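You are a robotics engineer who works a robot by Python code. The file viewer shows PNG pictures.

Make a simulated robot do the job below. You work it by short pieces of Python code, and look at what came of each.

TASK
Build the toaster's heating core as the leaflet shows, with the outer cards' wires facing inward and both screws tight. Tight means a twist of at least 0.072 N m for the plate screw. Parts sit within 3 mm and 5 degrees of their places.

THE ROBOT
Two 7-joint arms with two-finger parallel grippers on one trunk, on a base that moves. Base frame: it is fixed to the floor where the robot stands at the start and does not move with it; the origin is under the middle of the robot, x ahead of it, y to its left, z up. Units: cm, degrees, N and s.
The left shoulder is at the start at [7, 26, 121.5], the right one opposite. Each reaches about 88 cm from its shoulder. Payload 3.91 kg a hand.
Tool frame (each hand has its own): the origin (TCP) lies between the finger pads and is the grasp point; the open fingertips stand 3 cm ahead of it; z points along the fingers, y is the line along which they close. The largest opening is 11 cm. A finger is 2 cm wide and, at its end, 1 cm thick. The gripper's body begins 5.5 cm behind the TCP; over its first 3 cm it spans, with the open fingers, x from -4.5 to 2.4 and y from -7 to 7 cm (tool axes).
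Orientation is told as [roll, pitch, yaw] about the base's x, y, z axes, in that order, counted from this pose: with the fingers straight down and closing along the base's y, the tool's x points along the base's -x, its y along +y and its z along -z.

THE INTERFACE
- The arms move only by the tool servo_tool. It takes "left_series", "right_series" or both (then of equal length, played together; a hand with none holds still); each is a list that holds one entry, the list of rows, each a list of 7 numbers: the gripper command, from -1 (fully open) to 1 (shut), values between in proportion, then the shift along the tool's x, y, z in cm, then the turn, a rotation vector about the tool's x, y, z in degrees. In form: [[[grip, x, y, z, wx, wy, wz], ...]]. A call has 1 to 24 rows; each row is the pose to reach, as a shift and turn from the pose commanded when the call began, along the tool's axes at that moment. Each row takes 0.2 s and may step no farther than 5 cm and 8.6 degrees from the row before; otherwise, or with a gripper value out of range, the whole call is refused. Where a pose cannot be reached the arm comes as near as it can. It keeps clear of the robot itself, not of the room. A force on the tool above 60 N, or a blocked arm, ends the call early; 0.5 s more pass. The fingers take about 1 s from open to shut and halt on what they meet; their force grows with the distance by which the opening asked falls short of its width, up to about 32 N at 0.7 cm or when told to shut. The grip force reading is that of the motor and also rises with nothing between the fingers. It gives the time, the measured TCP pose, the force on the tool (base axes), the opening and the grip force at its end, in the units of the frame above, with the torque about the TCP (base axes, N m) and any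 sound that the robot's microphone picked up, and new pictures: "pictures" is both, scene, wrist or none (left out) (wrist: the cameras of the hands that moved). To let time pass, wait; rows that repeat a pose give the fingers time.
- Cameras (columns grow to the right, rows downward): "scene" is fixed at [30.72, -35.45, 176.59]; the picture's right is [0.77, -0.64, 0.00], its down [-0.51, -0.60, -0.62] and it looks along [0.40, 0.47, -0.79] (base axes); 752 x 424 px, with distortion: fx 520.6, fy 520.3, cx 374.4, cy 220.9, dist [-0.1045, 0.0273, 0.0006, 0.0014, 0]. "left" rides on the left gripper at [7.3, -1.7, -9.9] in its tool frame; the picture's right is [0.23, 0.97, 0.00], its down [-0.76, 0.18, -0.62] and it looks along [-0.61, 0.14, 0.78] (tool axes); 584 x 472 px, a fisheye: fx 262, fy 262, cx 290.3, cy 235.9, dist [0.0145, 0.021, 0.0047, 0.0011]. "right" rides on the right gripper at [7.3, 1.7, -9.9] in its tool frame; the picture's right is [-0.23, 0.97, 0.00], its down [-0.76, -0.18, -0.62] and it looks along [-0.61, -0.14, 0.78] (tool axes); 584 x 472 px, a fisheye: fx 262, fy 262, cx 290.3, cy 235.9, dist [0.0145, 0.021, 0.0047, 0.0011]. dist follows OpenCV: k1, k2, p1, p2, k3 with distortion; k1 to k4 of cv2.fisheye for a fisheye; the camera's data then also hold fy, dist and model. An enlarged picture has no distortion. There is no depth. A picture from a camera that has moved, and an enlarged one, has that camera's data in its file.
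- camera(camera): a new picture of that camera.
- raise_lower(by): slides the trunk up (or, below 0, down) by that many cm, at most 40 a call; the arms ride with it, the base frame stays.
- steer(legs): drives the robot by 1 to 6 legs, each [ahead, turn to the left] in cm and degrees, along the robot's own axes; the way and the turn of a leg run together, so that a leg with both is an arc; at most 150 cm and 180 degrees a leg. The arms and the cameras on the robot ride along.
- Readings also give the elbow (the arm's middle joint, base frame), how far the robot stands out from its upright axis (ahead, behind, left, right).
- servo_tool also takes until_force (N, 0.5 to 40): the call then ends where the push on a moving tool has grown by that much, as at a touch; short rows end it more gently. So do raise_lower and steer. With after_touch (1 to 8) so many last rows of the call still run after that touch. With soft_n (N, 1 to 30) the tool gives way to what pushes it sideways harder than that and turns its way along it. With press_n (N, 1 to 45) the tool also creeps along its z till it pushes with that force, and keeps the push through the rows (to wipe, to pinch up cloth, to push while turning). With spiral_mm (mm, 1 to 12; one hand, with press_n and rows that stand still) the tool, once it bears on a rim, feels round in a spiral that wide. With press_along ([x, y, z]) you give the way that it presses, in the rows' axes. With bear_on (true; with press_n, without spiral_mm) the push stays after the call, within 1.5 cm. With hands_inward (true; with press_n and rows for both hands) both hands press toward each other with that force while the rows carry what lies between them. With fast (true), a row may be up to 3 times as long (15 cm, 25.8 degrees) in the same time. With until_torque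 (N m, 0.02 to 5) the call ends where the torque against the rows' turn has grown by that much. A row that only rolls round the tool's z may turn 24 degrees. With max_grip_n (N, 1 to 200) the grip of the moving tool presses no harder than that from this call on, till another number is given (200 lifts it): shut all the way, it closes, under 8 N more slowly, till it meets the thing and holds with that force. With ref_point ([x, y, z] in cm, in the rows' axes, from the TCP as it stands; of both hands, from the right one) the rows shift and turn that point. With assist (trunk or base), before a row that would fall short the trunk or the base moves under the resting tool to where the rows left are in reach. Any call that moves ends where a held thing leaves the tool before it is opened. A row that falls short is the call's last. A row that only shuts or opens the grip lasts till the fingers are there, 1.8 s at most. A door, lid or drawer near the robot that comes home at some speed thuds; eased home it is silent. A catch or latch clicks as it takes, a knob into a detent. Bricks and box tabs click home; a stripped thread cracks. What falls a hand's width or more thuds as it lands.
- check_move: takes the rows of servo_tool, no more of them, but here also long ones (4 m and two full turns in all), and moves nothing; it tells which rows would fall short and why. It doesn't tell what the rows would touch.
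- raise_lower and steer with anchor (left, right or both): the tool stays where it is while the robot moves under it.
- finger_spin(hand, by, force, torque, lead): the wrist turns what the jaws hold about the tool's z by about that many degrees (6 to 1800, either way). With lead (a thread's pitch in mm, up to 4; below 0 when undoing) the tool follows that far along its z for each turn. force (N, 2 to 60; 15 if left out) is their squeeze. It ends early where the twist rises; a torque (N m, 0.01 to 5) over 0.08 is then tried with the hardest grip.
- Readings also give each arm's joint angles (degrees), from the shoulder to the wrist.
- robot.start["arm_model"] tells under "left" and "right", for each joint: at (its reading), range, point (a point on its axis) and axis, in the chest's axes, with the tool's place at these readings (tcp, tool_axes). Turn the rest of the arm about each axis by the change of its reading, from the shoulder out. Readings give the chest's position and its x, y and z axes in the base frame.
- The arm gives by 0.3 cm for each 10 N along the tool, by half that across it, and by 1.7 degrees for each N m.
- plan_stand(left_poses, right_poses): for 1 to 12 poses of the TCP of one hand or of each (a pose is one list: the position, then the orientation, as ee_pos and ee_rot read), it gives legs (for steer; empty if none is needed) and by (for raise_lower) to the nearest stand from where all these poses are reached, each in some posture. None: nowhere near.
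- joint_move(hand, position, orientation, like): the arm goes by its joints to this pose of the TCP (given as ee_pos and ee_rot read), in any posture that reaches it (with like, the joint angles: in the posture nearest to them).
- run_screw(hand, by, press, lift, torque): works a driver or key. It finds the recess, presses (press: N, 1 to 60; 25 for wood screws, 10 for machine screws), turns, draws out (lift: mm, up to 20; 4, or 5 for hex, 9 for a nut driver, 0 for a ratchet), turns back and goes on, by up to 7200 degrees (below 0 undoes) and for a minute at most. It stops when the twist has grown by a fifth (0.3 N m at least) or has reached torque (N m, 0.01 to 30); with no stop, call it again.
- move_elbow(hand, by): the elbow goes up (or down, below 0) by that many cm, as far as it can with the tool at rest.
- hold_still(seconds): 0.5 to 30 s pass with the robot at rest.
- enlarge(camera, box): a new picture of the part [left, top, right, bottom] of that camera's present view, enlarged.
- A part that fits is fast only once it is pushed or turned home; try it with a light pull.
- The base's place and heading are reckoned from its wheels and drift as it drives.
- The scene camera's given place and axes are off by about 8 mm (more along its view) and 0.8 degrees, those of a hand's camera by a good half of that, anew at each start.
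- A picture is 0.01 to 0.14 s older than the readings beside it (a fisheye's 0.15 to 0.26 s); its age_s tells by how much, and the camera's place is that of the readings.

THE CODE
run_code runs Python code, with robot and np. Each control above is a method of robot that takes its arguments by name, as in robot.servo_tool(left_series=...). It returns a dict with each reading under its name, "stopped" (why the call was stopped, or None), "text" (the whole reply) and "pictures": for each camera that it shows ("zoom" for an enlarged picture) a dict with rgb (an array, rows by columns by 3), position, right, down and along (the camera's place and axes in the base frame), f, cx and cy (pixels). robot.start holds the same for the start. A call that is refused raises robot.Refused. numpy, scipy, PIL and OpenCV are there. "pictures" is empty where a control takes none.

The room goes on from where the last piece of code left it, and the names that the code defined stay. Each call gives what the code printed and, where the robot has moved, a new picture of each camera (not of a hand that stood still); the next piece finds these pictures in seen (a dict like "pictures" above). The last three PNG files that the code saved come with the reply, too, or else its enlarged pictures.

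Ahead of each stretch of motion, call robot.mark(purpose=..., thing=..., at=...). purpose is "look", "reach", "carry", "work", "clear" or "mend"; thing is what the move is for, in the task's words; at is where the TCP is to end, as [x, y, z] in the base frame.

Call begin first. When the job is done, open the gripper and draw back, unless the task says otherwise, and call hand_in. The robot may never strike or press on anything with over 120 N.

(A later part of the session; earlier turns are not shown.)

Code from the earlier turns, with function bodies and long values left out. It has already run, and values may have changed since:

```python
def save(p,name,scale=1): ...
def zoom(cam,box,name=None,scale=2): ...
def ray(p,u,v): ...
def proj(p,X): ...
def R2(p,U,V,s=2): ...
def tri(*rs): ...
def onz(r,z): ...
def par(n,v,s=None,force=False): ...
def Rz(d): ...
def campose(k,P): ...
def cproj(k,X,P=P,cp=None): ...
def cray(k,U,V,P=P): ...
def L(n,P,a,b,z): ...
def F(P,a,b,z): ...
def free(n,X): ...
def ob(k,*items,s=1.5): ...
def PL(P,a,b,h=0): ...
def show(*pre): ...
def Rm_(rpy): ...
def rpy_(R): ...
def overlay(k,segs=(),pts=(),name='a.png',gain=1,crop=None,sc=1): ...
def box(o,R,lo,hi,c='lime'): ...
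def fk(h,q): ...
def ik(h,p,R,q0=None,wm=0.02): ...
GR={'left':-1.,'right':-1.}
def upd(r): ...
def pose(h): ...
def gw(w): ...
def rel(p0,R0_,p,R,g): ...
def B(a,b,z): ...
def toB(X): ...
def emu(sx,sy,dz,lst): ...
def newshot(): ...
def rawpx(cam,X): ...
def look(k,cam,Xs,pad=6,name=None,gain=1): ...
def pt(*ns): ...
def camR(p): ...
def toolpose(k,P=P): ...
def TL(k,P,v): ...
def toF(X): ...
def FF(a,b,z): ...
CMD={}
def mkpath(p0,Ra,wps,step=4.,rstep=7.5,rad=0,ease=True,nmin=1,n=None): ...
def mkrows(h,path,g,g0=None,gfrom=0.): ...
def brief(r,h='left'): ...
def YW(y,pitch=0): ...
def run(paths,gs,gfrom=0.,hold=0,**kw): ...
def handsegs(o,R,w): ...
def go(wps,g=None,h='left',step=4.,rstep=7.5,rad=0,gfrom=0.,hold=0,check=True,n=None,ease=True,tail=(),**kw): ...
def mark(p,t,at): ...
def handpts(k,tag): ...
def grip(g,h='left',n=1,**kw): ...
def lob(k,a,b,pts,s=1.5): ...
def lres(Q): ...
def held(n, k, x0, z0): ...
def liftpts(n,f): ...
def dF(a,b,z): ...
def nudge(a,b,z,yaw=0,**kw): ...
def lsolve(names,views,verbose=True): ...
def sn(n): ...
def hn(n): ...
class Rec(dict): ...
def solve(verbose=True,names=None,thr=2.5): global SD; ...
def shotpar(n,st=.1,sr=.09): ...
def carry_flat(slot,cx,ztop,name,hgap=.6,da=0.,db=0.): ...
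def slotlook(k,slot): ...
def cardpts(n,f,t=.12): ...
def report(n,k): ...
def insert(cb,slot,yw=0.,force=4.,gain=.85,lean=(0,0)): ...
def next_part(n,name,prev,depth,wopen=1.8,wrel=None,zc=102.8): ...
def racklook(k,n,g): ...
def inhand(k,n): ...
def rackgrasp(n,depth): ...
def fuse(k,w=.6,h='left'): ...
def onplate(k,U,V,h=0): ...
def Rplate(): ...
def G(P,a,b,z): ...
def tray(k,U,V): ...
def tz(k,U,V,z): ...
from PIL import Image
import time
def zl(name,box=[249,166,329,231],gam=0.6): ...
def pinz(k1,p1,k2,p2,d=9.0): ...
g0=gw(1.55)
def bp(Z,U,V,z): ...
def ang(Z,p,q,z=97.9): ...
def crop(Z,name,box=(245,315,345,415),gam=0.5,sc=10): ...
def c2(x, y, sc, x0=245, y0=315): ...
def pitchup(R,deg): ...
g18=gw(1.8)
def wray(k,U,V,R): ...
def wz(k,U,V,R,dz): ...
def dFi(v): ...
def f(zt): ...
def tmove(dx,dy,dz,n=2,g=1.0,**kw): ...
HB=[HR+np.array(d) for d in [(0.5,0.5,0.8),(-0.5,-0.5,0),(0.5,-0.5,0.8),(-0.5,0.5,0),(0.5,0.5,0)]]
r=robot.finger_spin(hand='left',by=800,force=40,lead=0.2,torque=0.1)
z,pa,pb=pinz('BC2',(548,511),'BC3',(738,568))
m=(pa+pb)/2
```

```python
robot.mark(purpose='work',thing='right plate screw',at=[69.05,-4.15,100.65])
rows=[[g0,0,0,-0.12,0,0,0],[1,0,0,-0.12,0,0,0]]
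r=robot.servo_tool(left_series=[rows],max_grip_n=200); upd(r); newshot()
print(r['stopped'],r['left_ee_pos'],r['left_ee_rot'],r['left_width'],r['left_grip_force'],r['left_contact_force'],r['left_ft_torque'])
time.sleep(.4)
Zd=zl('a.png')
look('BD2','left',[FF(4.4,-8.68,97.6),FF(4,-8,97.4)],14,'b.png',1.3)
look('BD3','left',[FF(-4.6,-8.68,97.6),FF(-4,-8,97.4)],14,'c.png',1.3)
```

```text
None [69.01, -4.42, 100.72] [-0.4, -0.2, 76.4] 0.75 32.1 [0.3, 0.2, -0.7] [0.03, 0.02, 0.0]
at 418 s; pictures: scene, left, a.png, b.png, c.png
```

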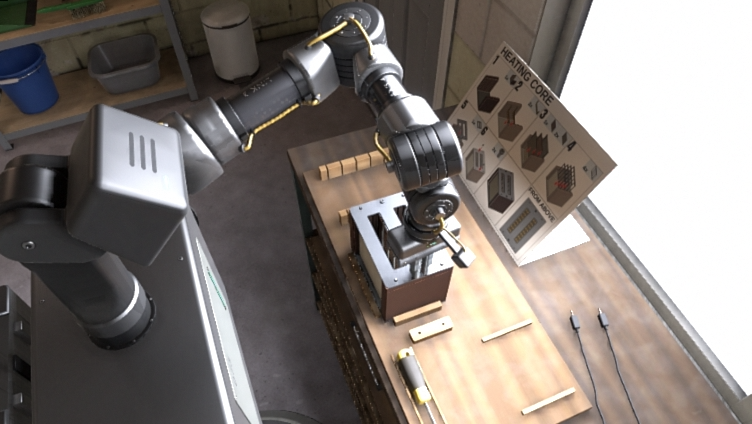

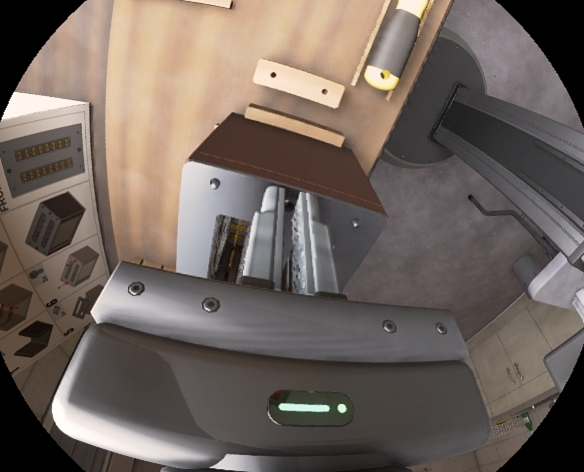

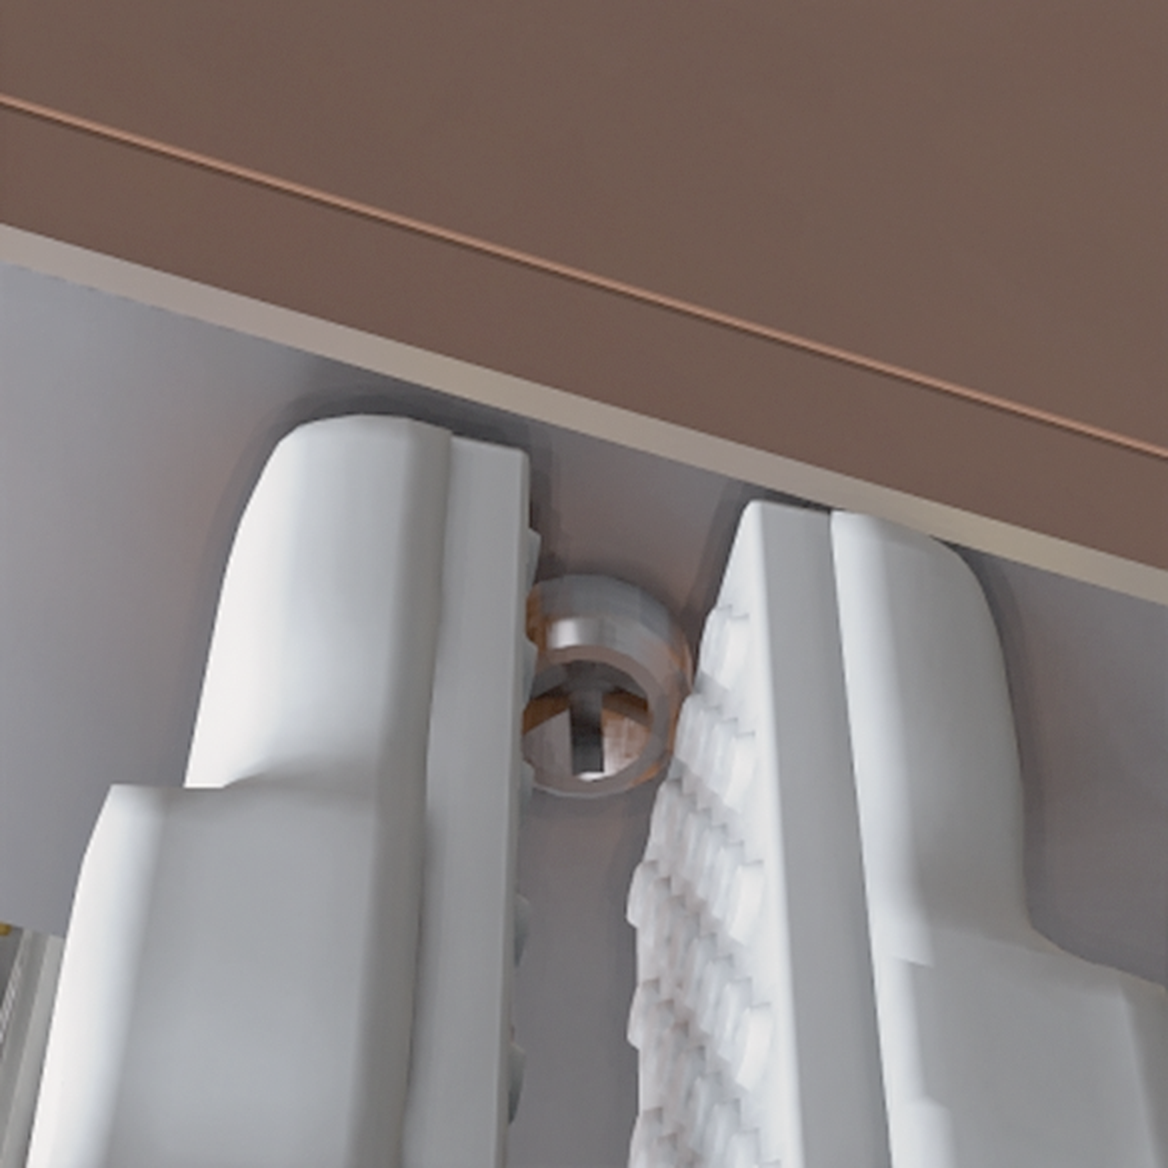

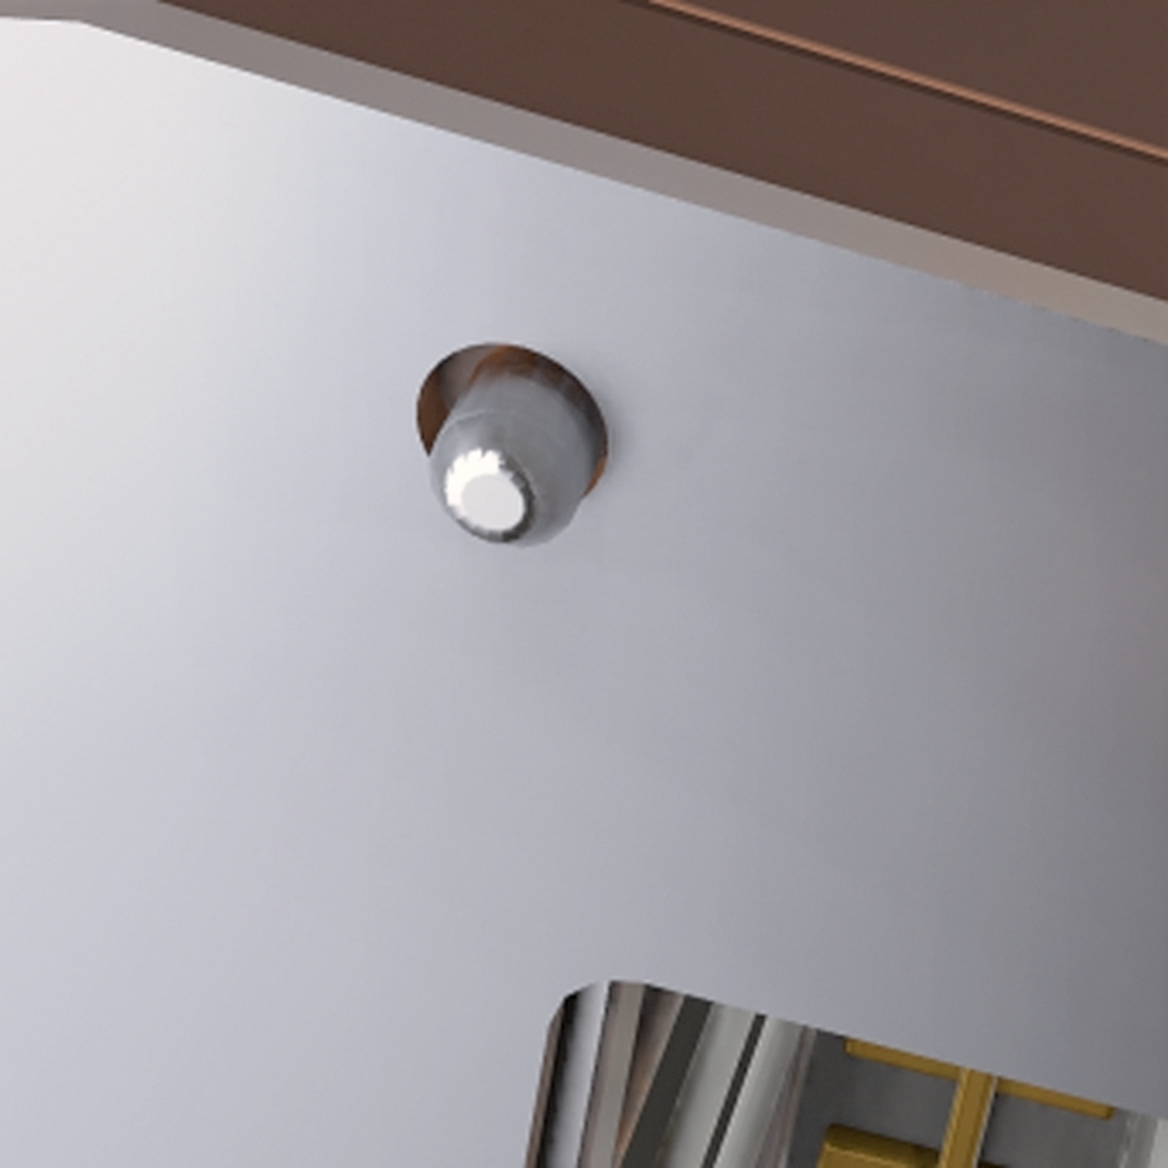

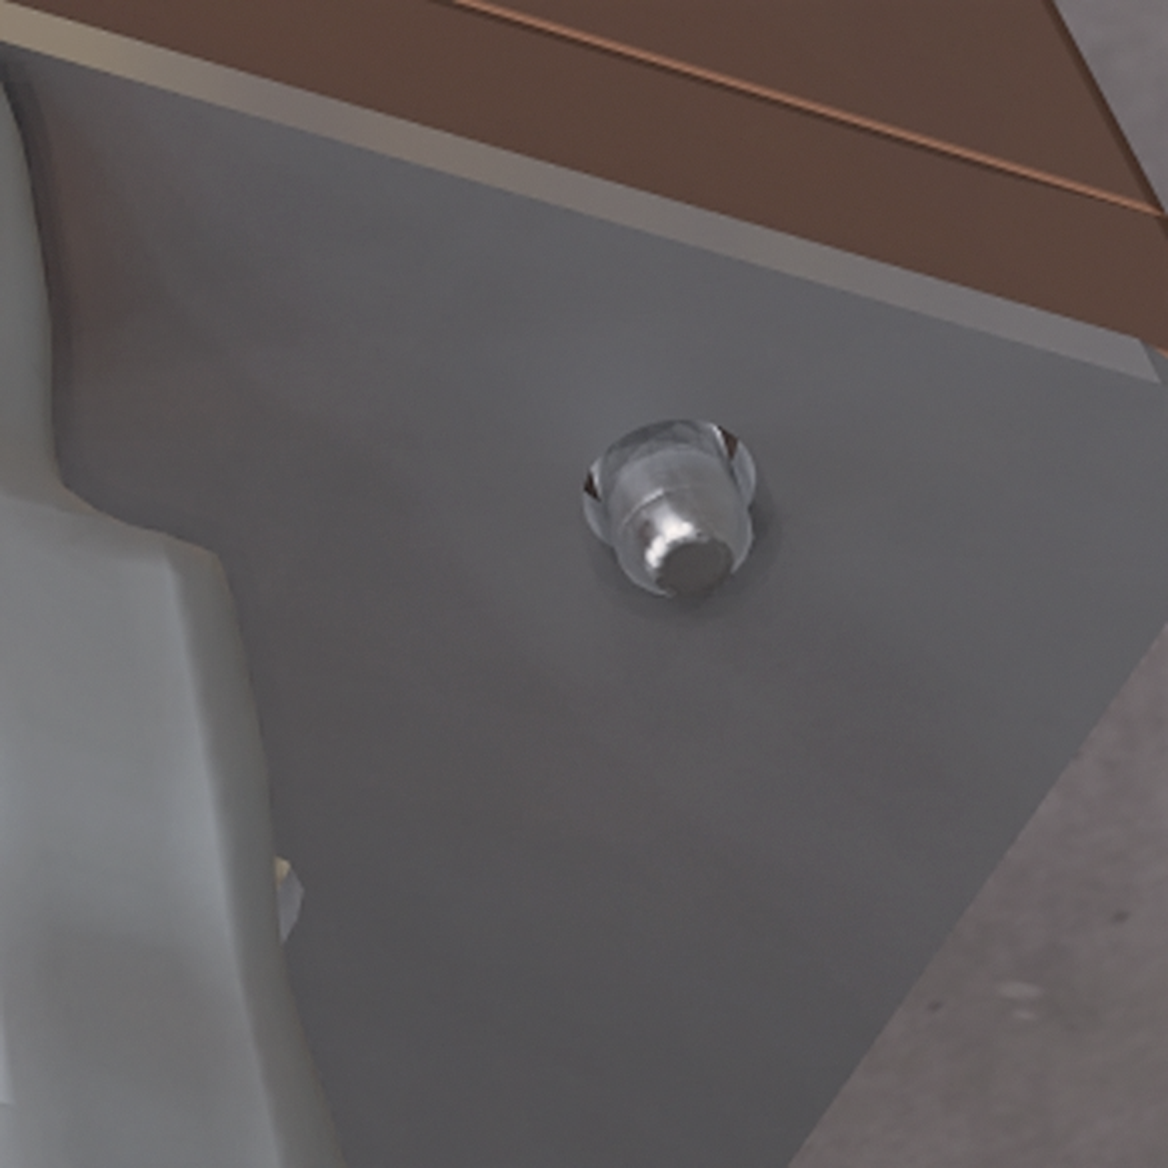

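```python
z,pa,pb=pinz('BD2',(492,502),'BD3',(693,566)); print('pins',z,(pa+pb)/2)
if z>2.7:
    robot.mark(purpose='work',thing='right plate screw',at=[69.05,-4.15,100.65])
    rows=[[1,0,0,0,0,0,5*(i+1)] for i in range(16)]
    r=robot.servo_tool(left_series=[rows],until_torque=0.1); upd(r); newshot()
    print(r['stopped'],r['left_ee_pos'],r['left_ee_rot'],r['left_width'],r['left_grip_force'],r['left_contact_force'],r['left_ft_torque'],r['left_joint angles'])
    time.sleep(.3)
    Ze=zl('b.png')
    W=Image.new('RGB',(1400,700)); W.paste(crop(Zd,'',sc=7),(0,0)); W.paste(crop(Ze,'',sc=7),(700,0)); W.save('a.png')
```

```text
pins 2.7444913846975707 [-0.02  -0.01   2.744]
stopped in row 12 (left hand): the torque grew by the amount asked; the commanded pose is now the measured one [68.98, -4.38, 100.72] [-0.3, -0.4, 23.0] 0.76 32.2 [-0.8, 1.0, 0.0] [0.05, 0.01, 0.0] [111.9, 16.5, -110.9, 116.2, -68.0, 12.1, -130.6]
at 422 s; pictures: scene, left, b.png, a.png
```

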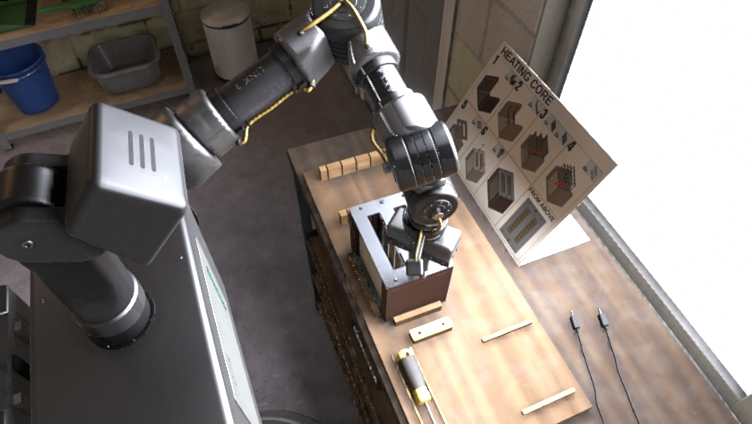

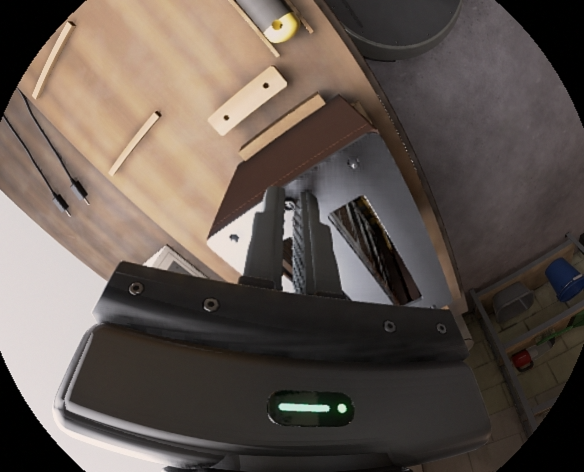

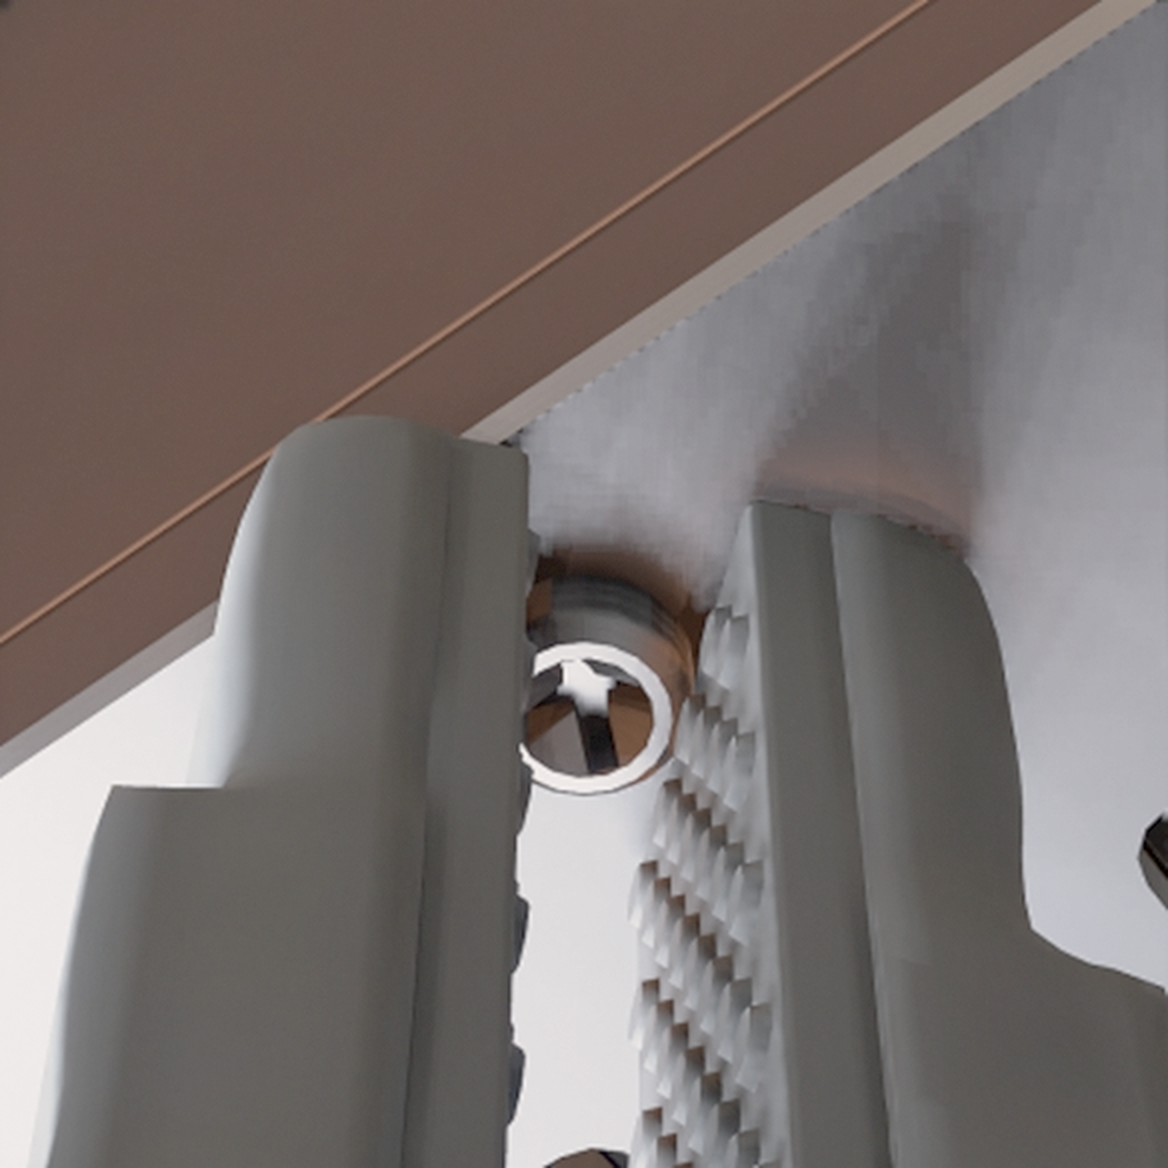

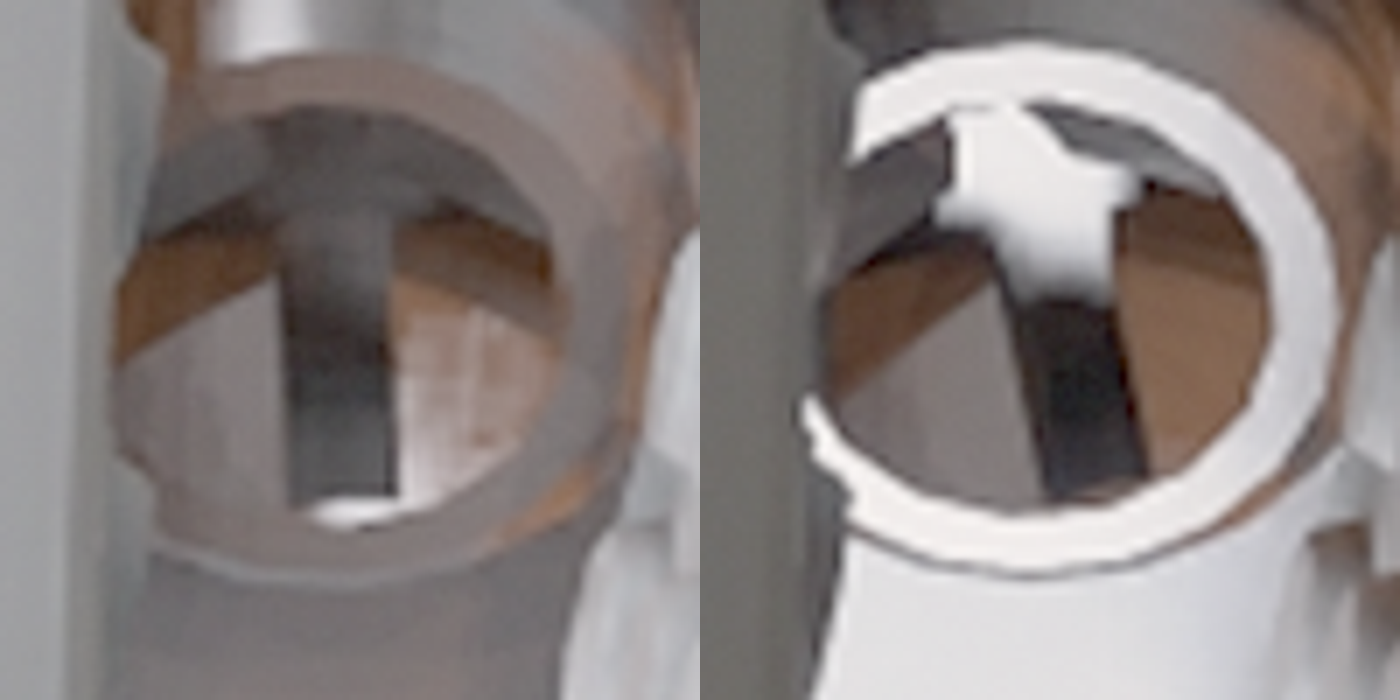

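```python
robot.mark(purpose='work',thing='right plate screw',at=[69.05,-4.15,100.65])
rows=[[1,0,0,0,0,0,5.5*(i+1)] for i in range(6)]
r=robot.servo_tool(left_series=[rows],until_torque=0.11); upd(r); newshot()
print(r['stopped'],r['left_ee_pos'],r['left_ee_rot'],r['left_width'],r['left_grip_force'],r['left_contact_force'],r['left_ft_torque'],r['left_joint angles'])
print([l for l in r['text'].split('\n') if 'sound' in l or 'heard' in l or 'crack' in l])
time.sleep(.3)
Zf=zl('b.png')
W=Image.new('RGB',(1400,700)); W.paste(crop(Ze,'',sc=7,gam=0.8),(0,0)); W.paste(crop(Zf,'',sc=7,gam=0.8),(700,0)); W.save('a.png')
```

```text
stopped in row 3 (left hand): the torque grew by the amount asked; the commanded pose is now the measured one [68.98, -4.38, 100.72] [-0.3, -0.4, 16.2] 0.76 31.8 [0.4, 0.9, 0.6] [0.07, -0.01, 0.0] [112.0, 16.4, -111.0, 116.2, -68.0, 12.2, -137.3]
[]
at 423 s; pictures: scene, left, b.png, a.png
```

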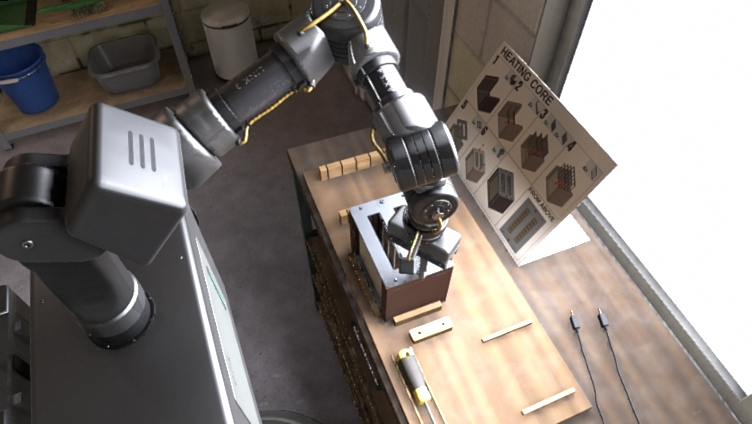

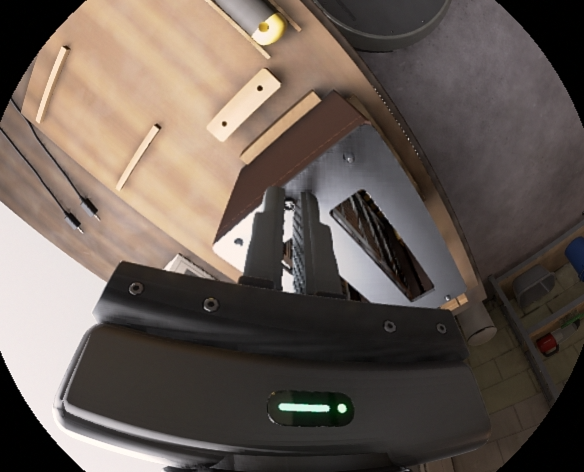

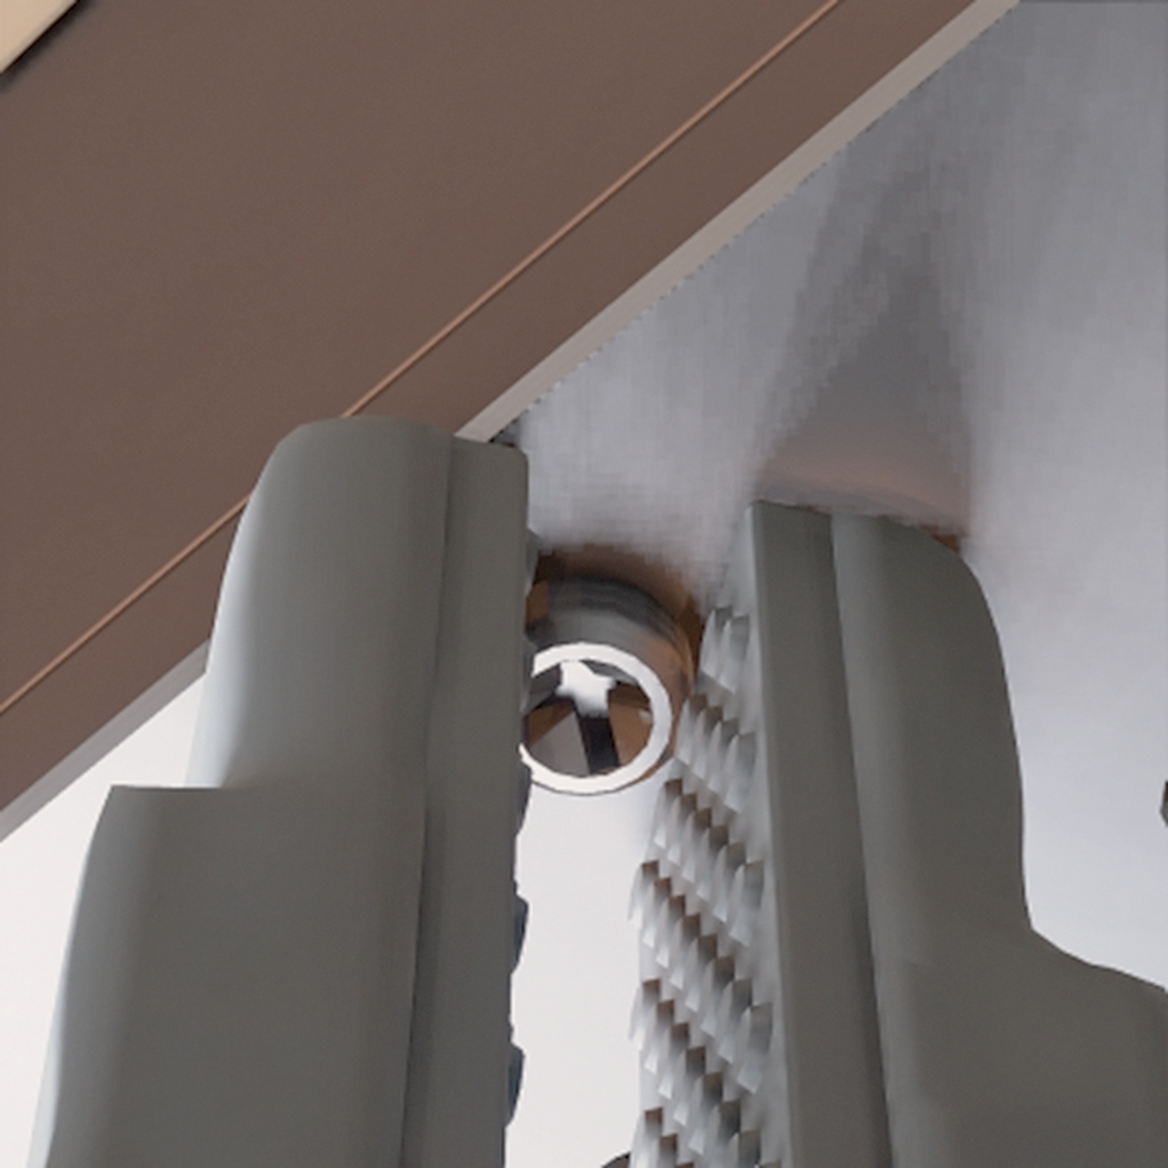

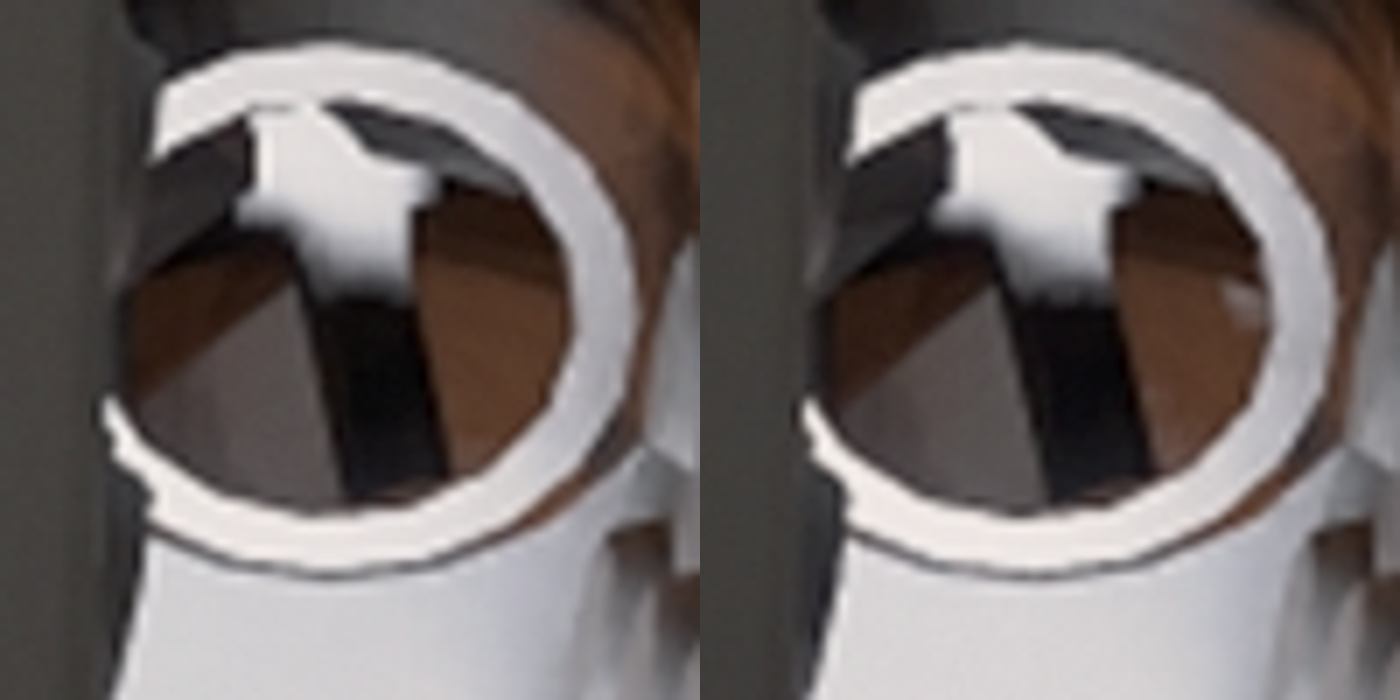

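```python
p,R=pose('left'); R=YW(16.2); p=p+np.array([0,0.15,-0.1]); CMD['left']=(p,R); GR['left']=1.0
pe=FF(-10,0,117)
robot.mark(purpose='clear',thing='right plate screw',at=[float(v) for v in pe])
Re=YW(20)
n=12
rows=[[g18,0,0,0,0,0,0]]
for i in range(1,n+1):
    u=i/n; s=3*u*u-2*u**3
    sh=max(0,(s-0.12)/0.88)**1.4
    q=p+(pe-p)*np.array([sh,sh,s])
    g=g18+(-1-g18)*min(1,max(0,(i-2)/6))
    d=R.T@(q-p); rows.append([float(g),*map(float,d),0,0,-3.8*s])
c=robot.check_move(left_series=[rows]); print(c['text'][:300])
if 'every row is in reach' in c['text']:
    r=robot.servo_tool(left_series=[rows]); upd(r); newshot()
    CMD['left']=(pe,Re); GR['left']=-1
    print(r['stopped'],r['left_ee_pos'],r['left_ee_rot'],r['left_width'],r['left_contact_force'])
    time.sleep(.5)
    box=[FF(a,b,z) for a in(-6,6) for b in(-10,10) for z in (97.4,)]
    look('BE1','left',box,6,'a.png',1.2)
    look('BE2','scene',box+[FF(a,b,83.6) for a in(-6,6) for b in(-10,10)],6,'b.png',1.0)
```

```text
every row is in reach
None [73.78, 8.04, 117.04] [-0.5, -0.3, 20.1] 10.96 [0.4, -0.7, 0.4]
at 426 s; pictures: scene, left, a.png, b.png
```

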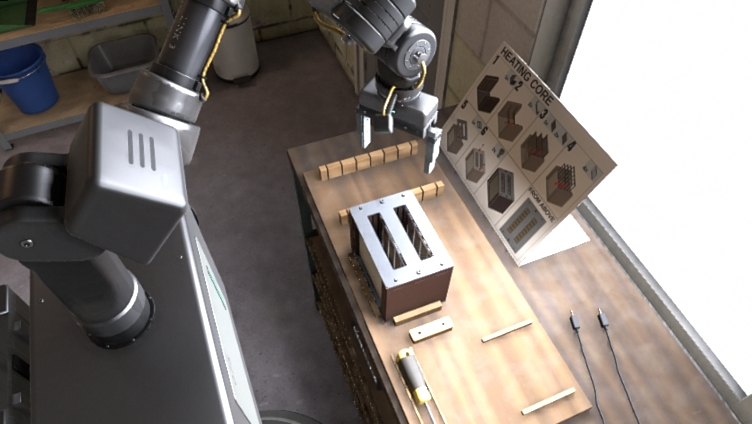

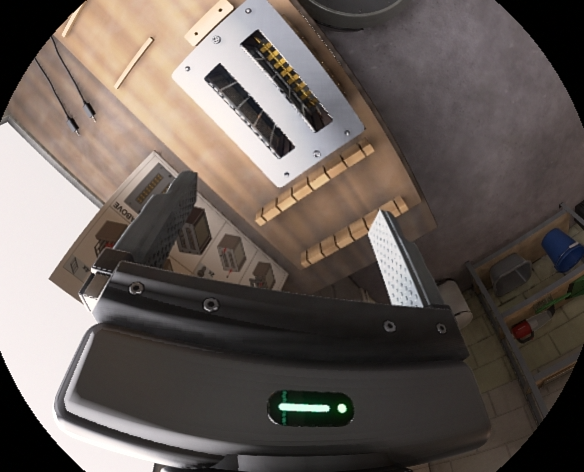

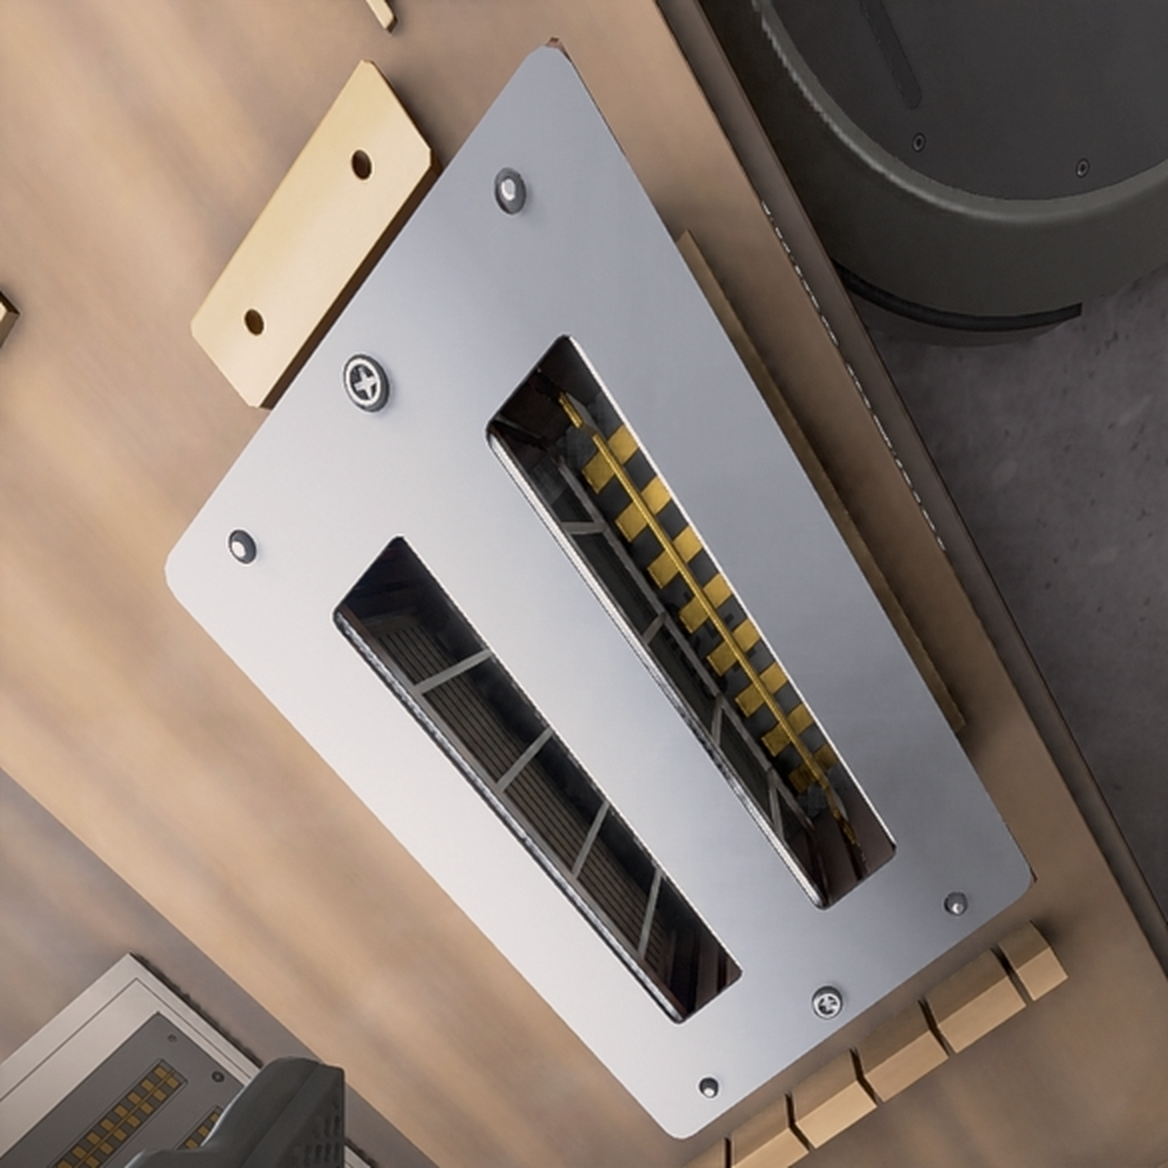

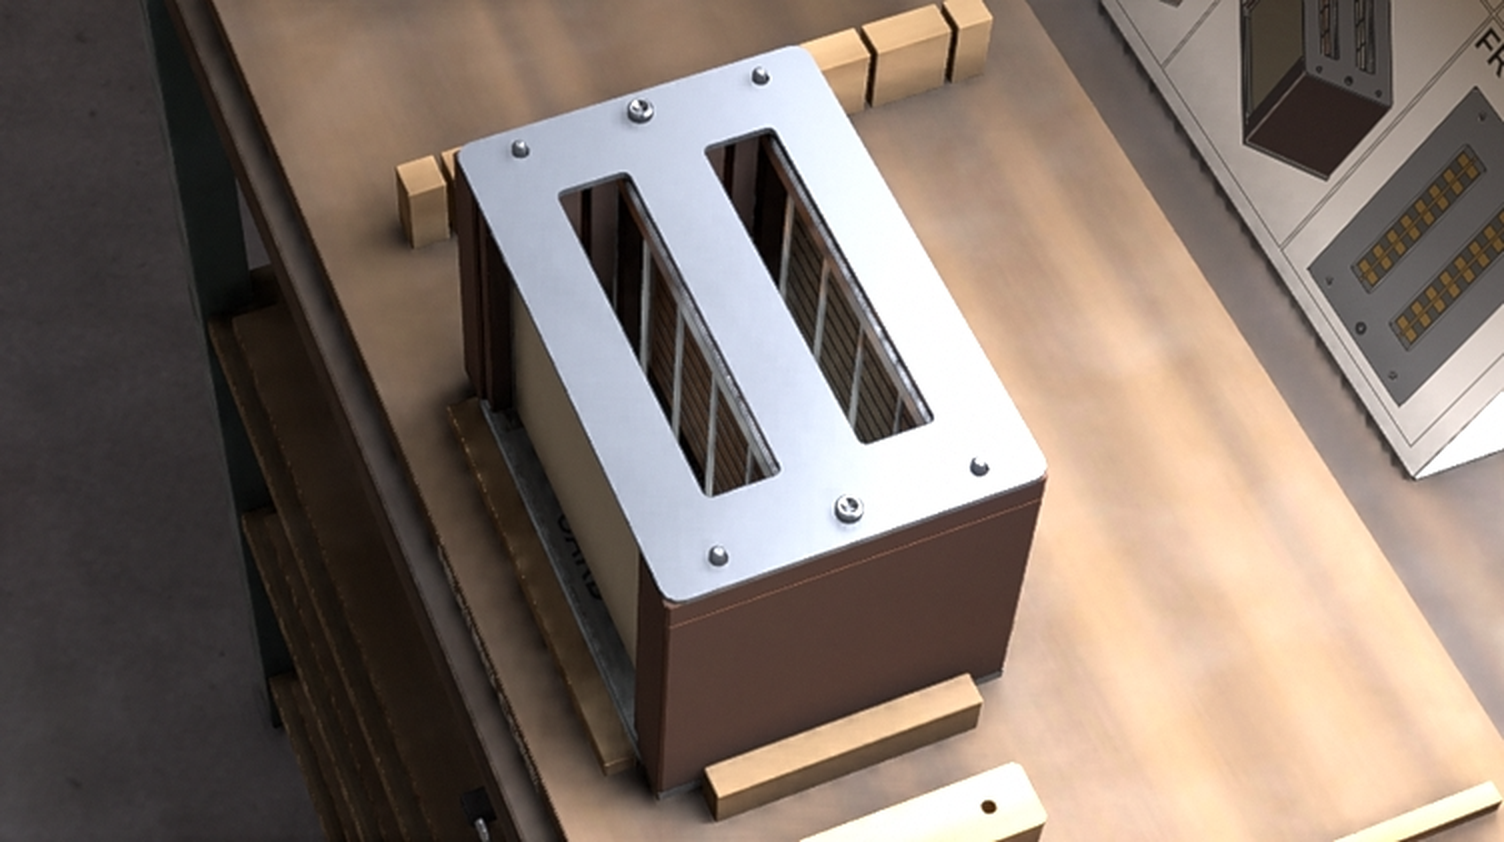

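```python
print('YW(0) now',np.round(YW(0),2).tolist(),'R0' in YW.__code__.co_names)
R0=np.diag([-1.,1,-1]); print('restored',np.round(YW(20.1),2).tolist(),np.round(pose('left')[1],2).tolist())
look('BF1','scene',[FF(a,8.72,97.6) for a in(-2,2)],6,'t1.png',1.0)
look('BF2','scene',[FF(a,-8.72,97.6) for a in(-2,2)],6,'t2.png',1.0)
A1=Image.open('t1.png'); A2=Image.open('t2.png')
W=Image.new('RGB',(1504,848)); W.paste(A1.crop((376,0,1128,848)),(0,0)); W.paste(A2.crop((376,0,1128,848)),(752,0)); W.save('a.png')
s0=robot.start['pictures']['scene']['rgb']; s1=robot.camera(camera='scene')['pictures']['scene']['rgb']
Image.fromarray(np.vstack([s0,s1])).resize((1128,1272),Image.LANCZOS).save('b.png')
look('BF3','left',[FF(a,b,97.4) for a in(-4,4) for b in(-7,7)],3,'c.png',2.2)
```

```text
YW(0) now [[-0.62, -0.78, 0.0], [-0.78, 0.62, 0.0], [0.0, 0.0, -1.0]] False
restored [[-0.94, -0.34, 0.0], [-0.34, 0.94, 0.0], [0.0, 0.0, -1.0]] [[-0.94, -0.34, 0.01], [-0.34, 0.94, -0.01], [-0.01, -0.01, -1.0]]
at 426 s; pictures: a.png, b.png, c.png
```

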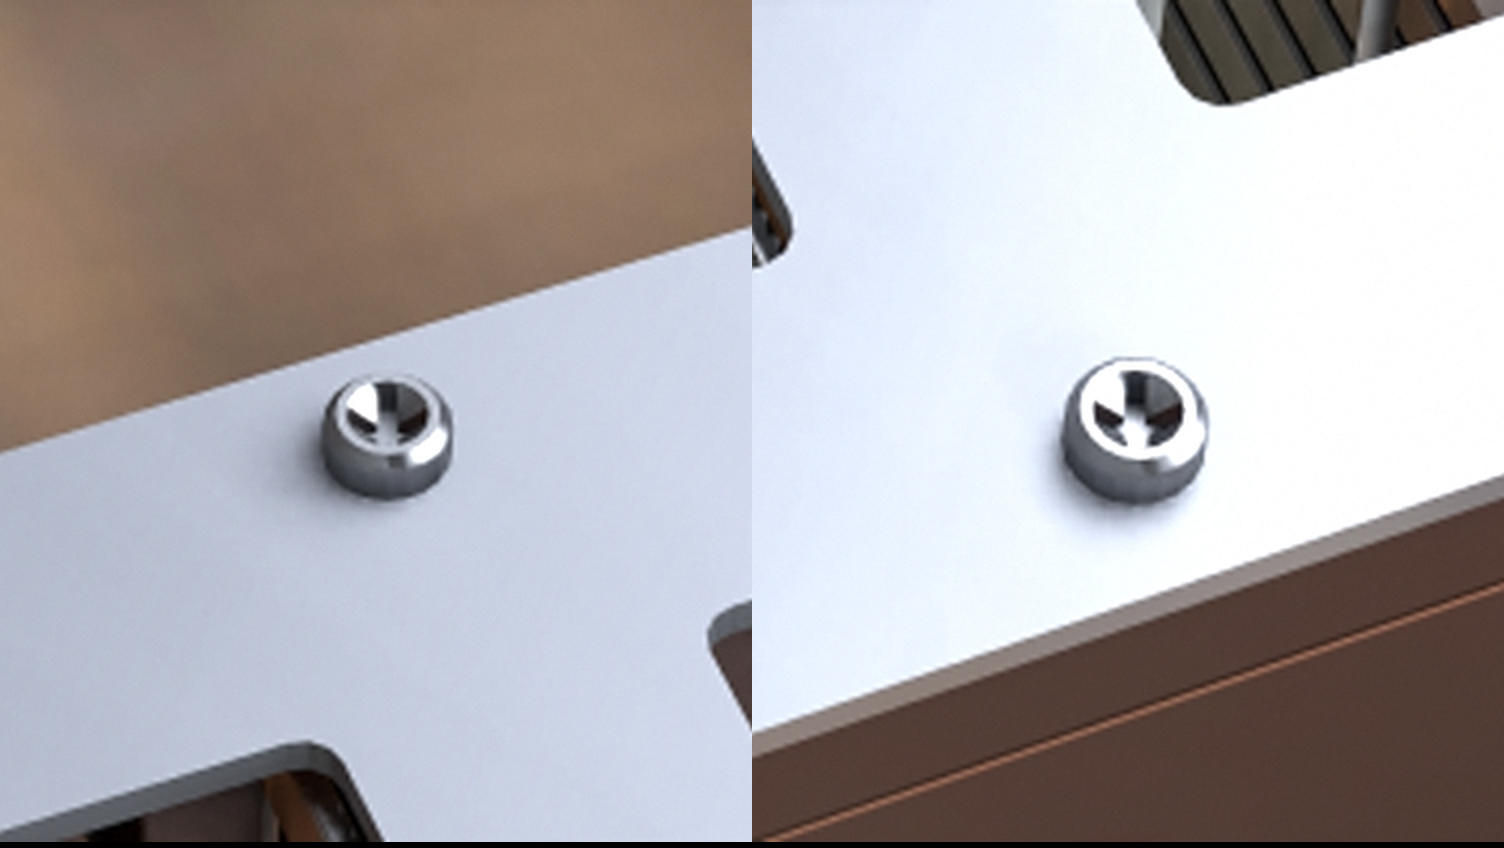

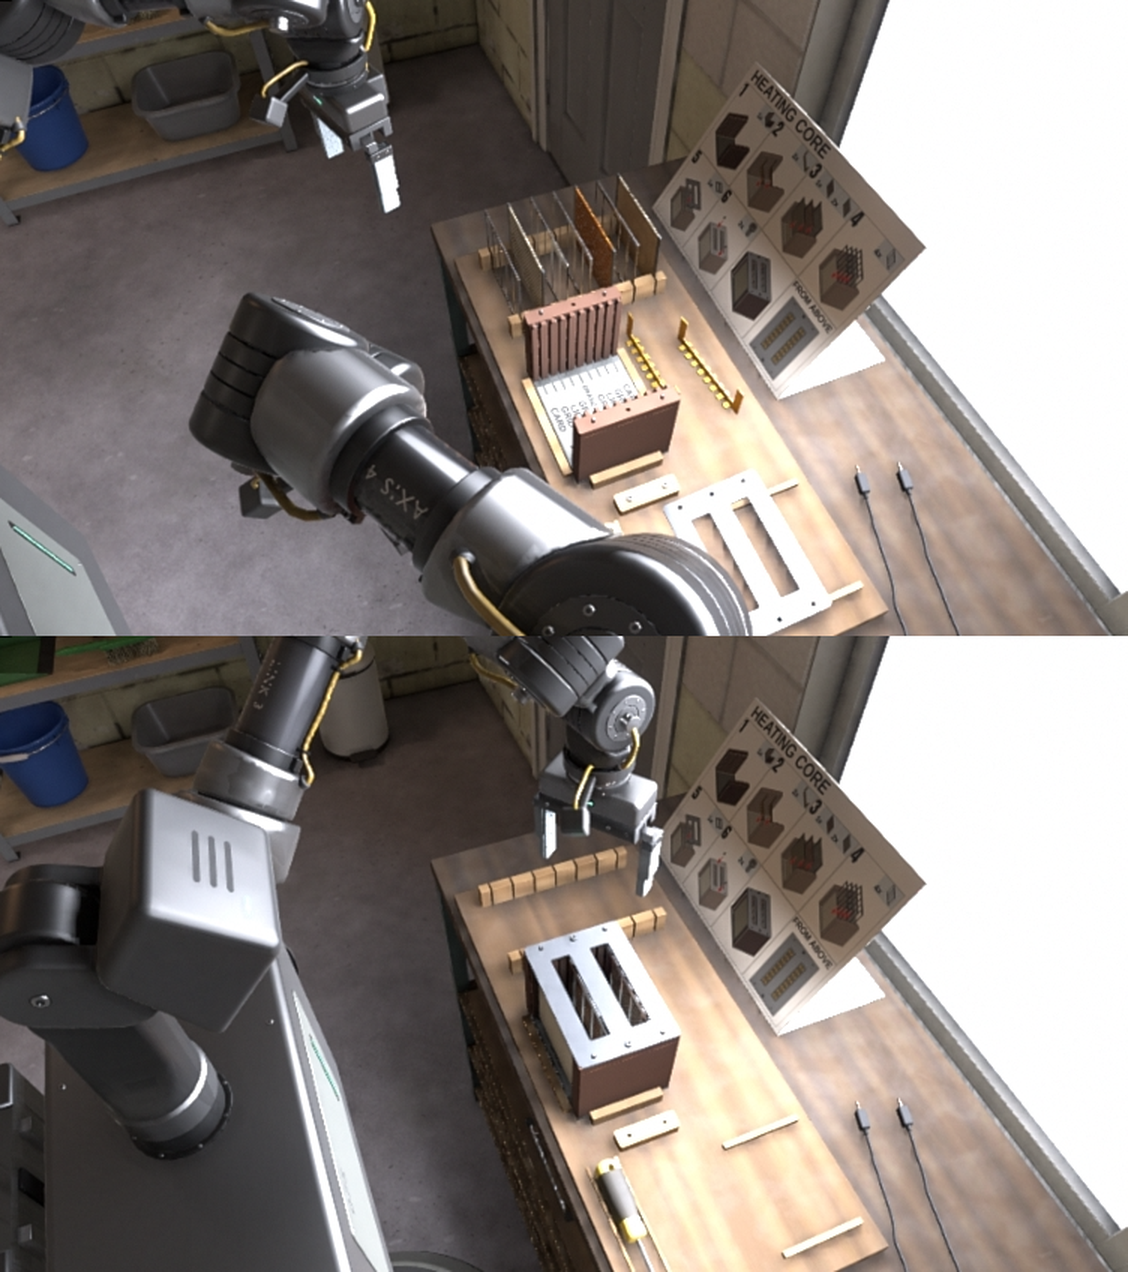

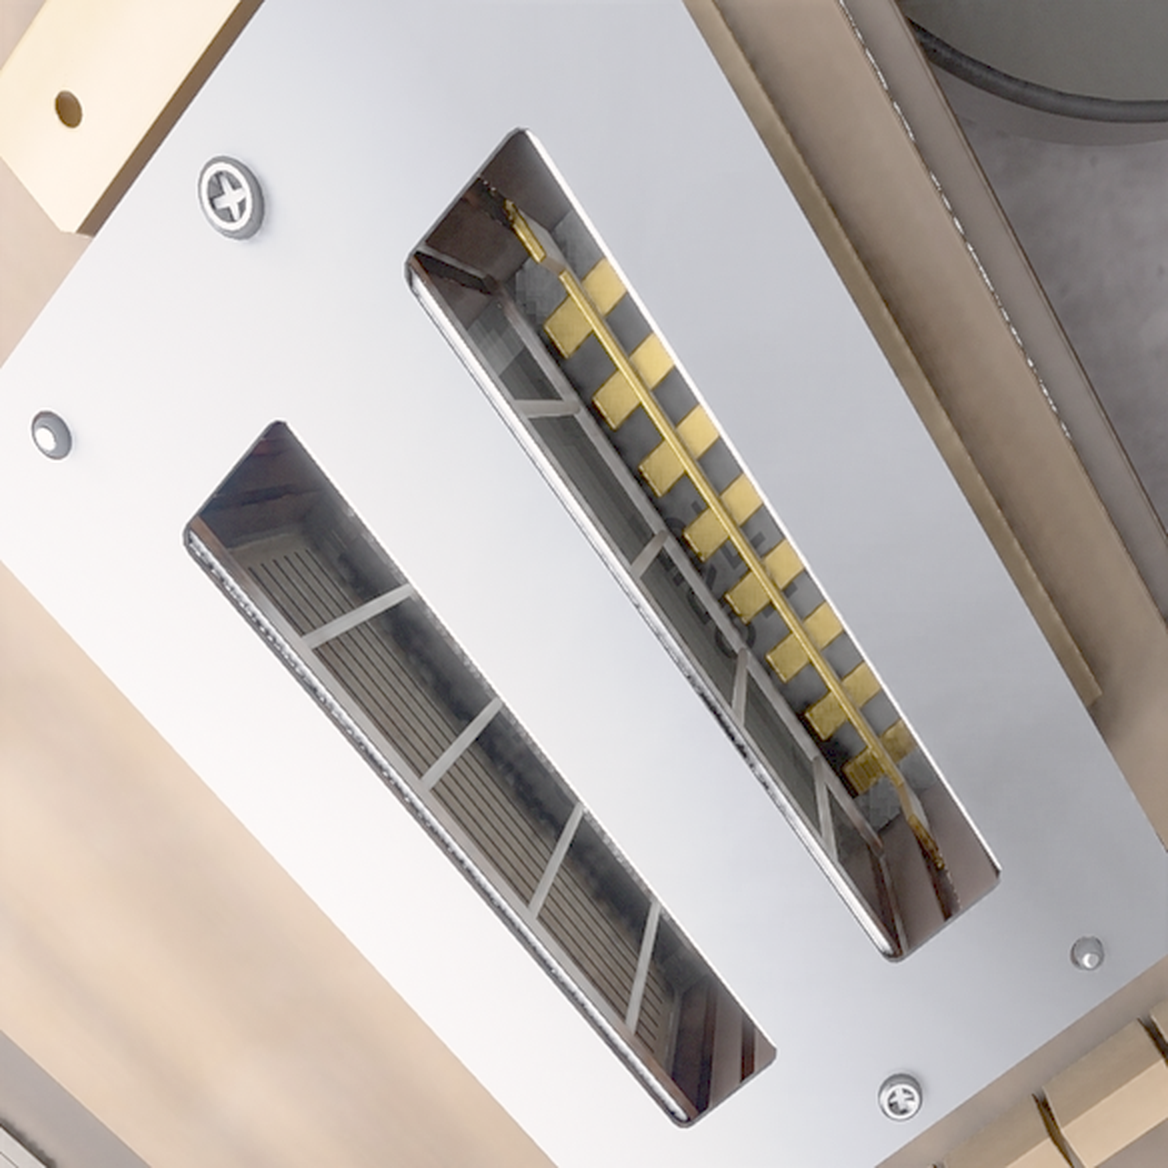

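Request:
hand_in()

```text
Handed in.
```

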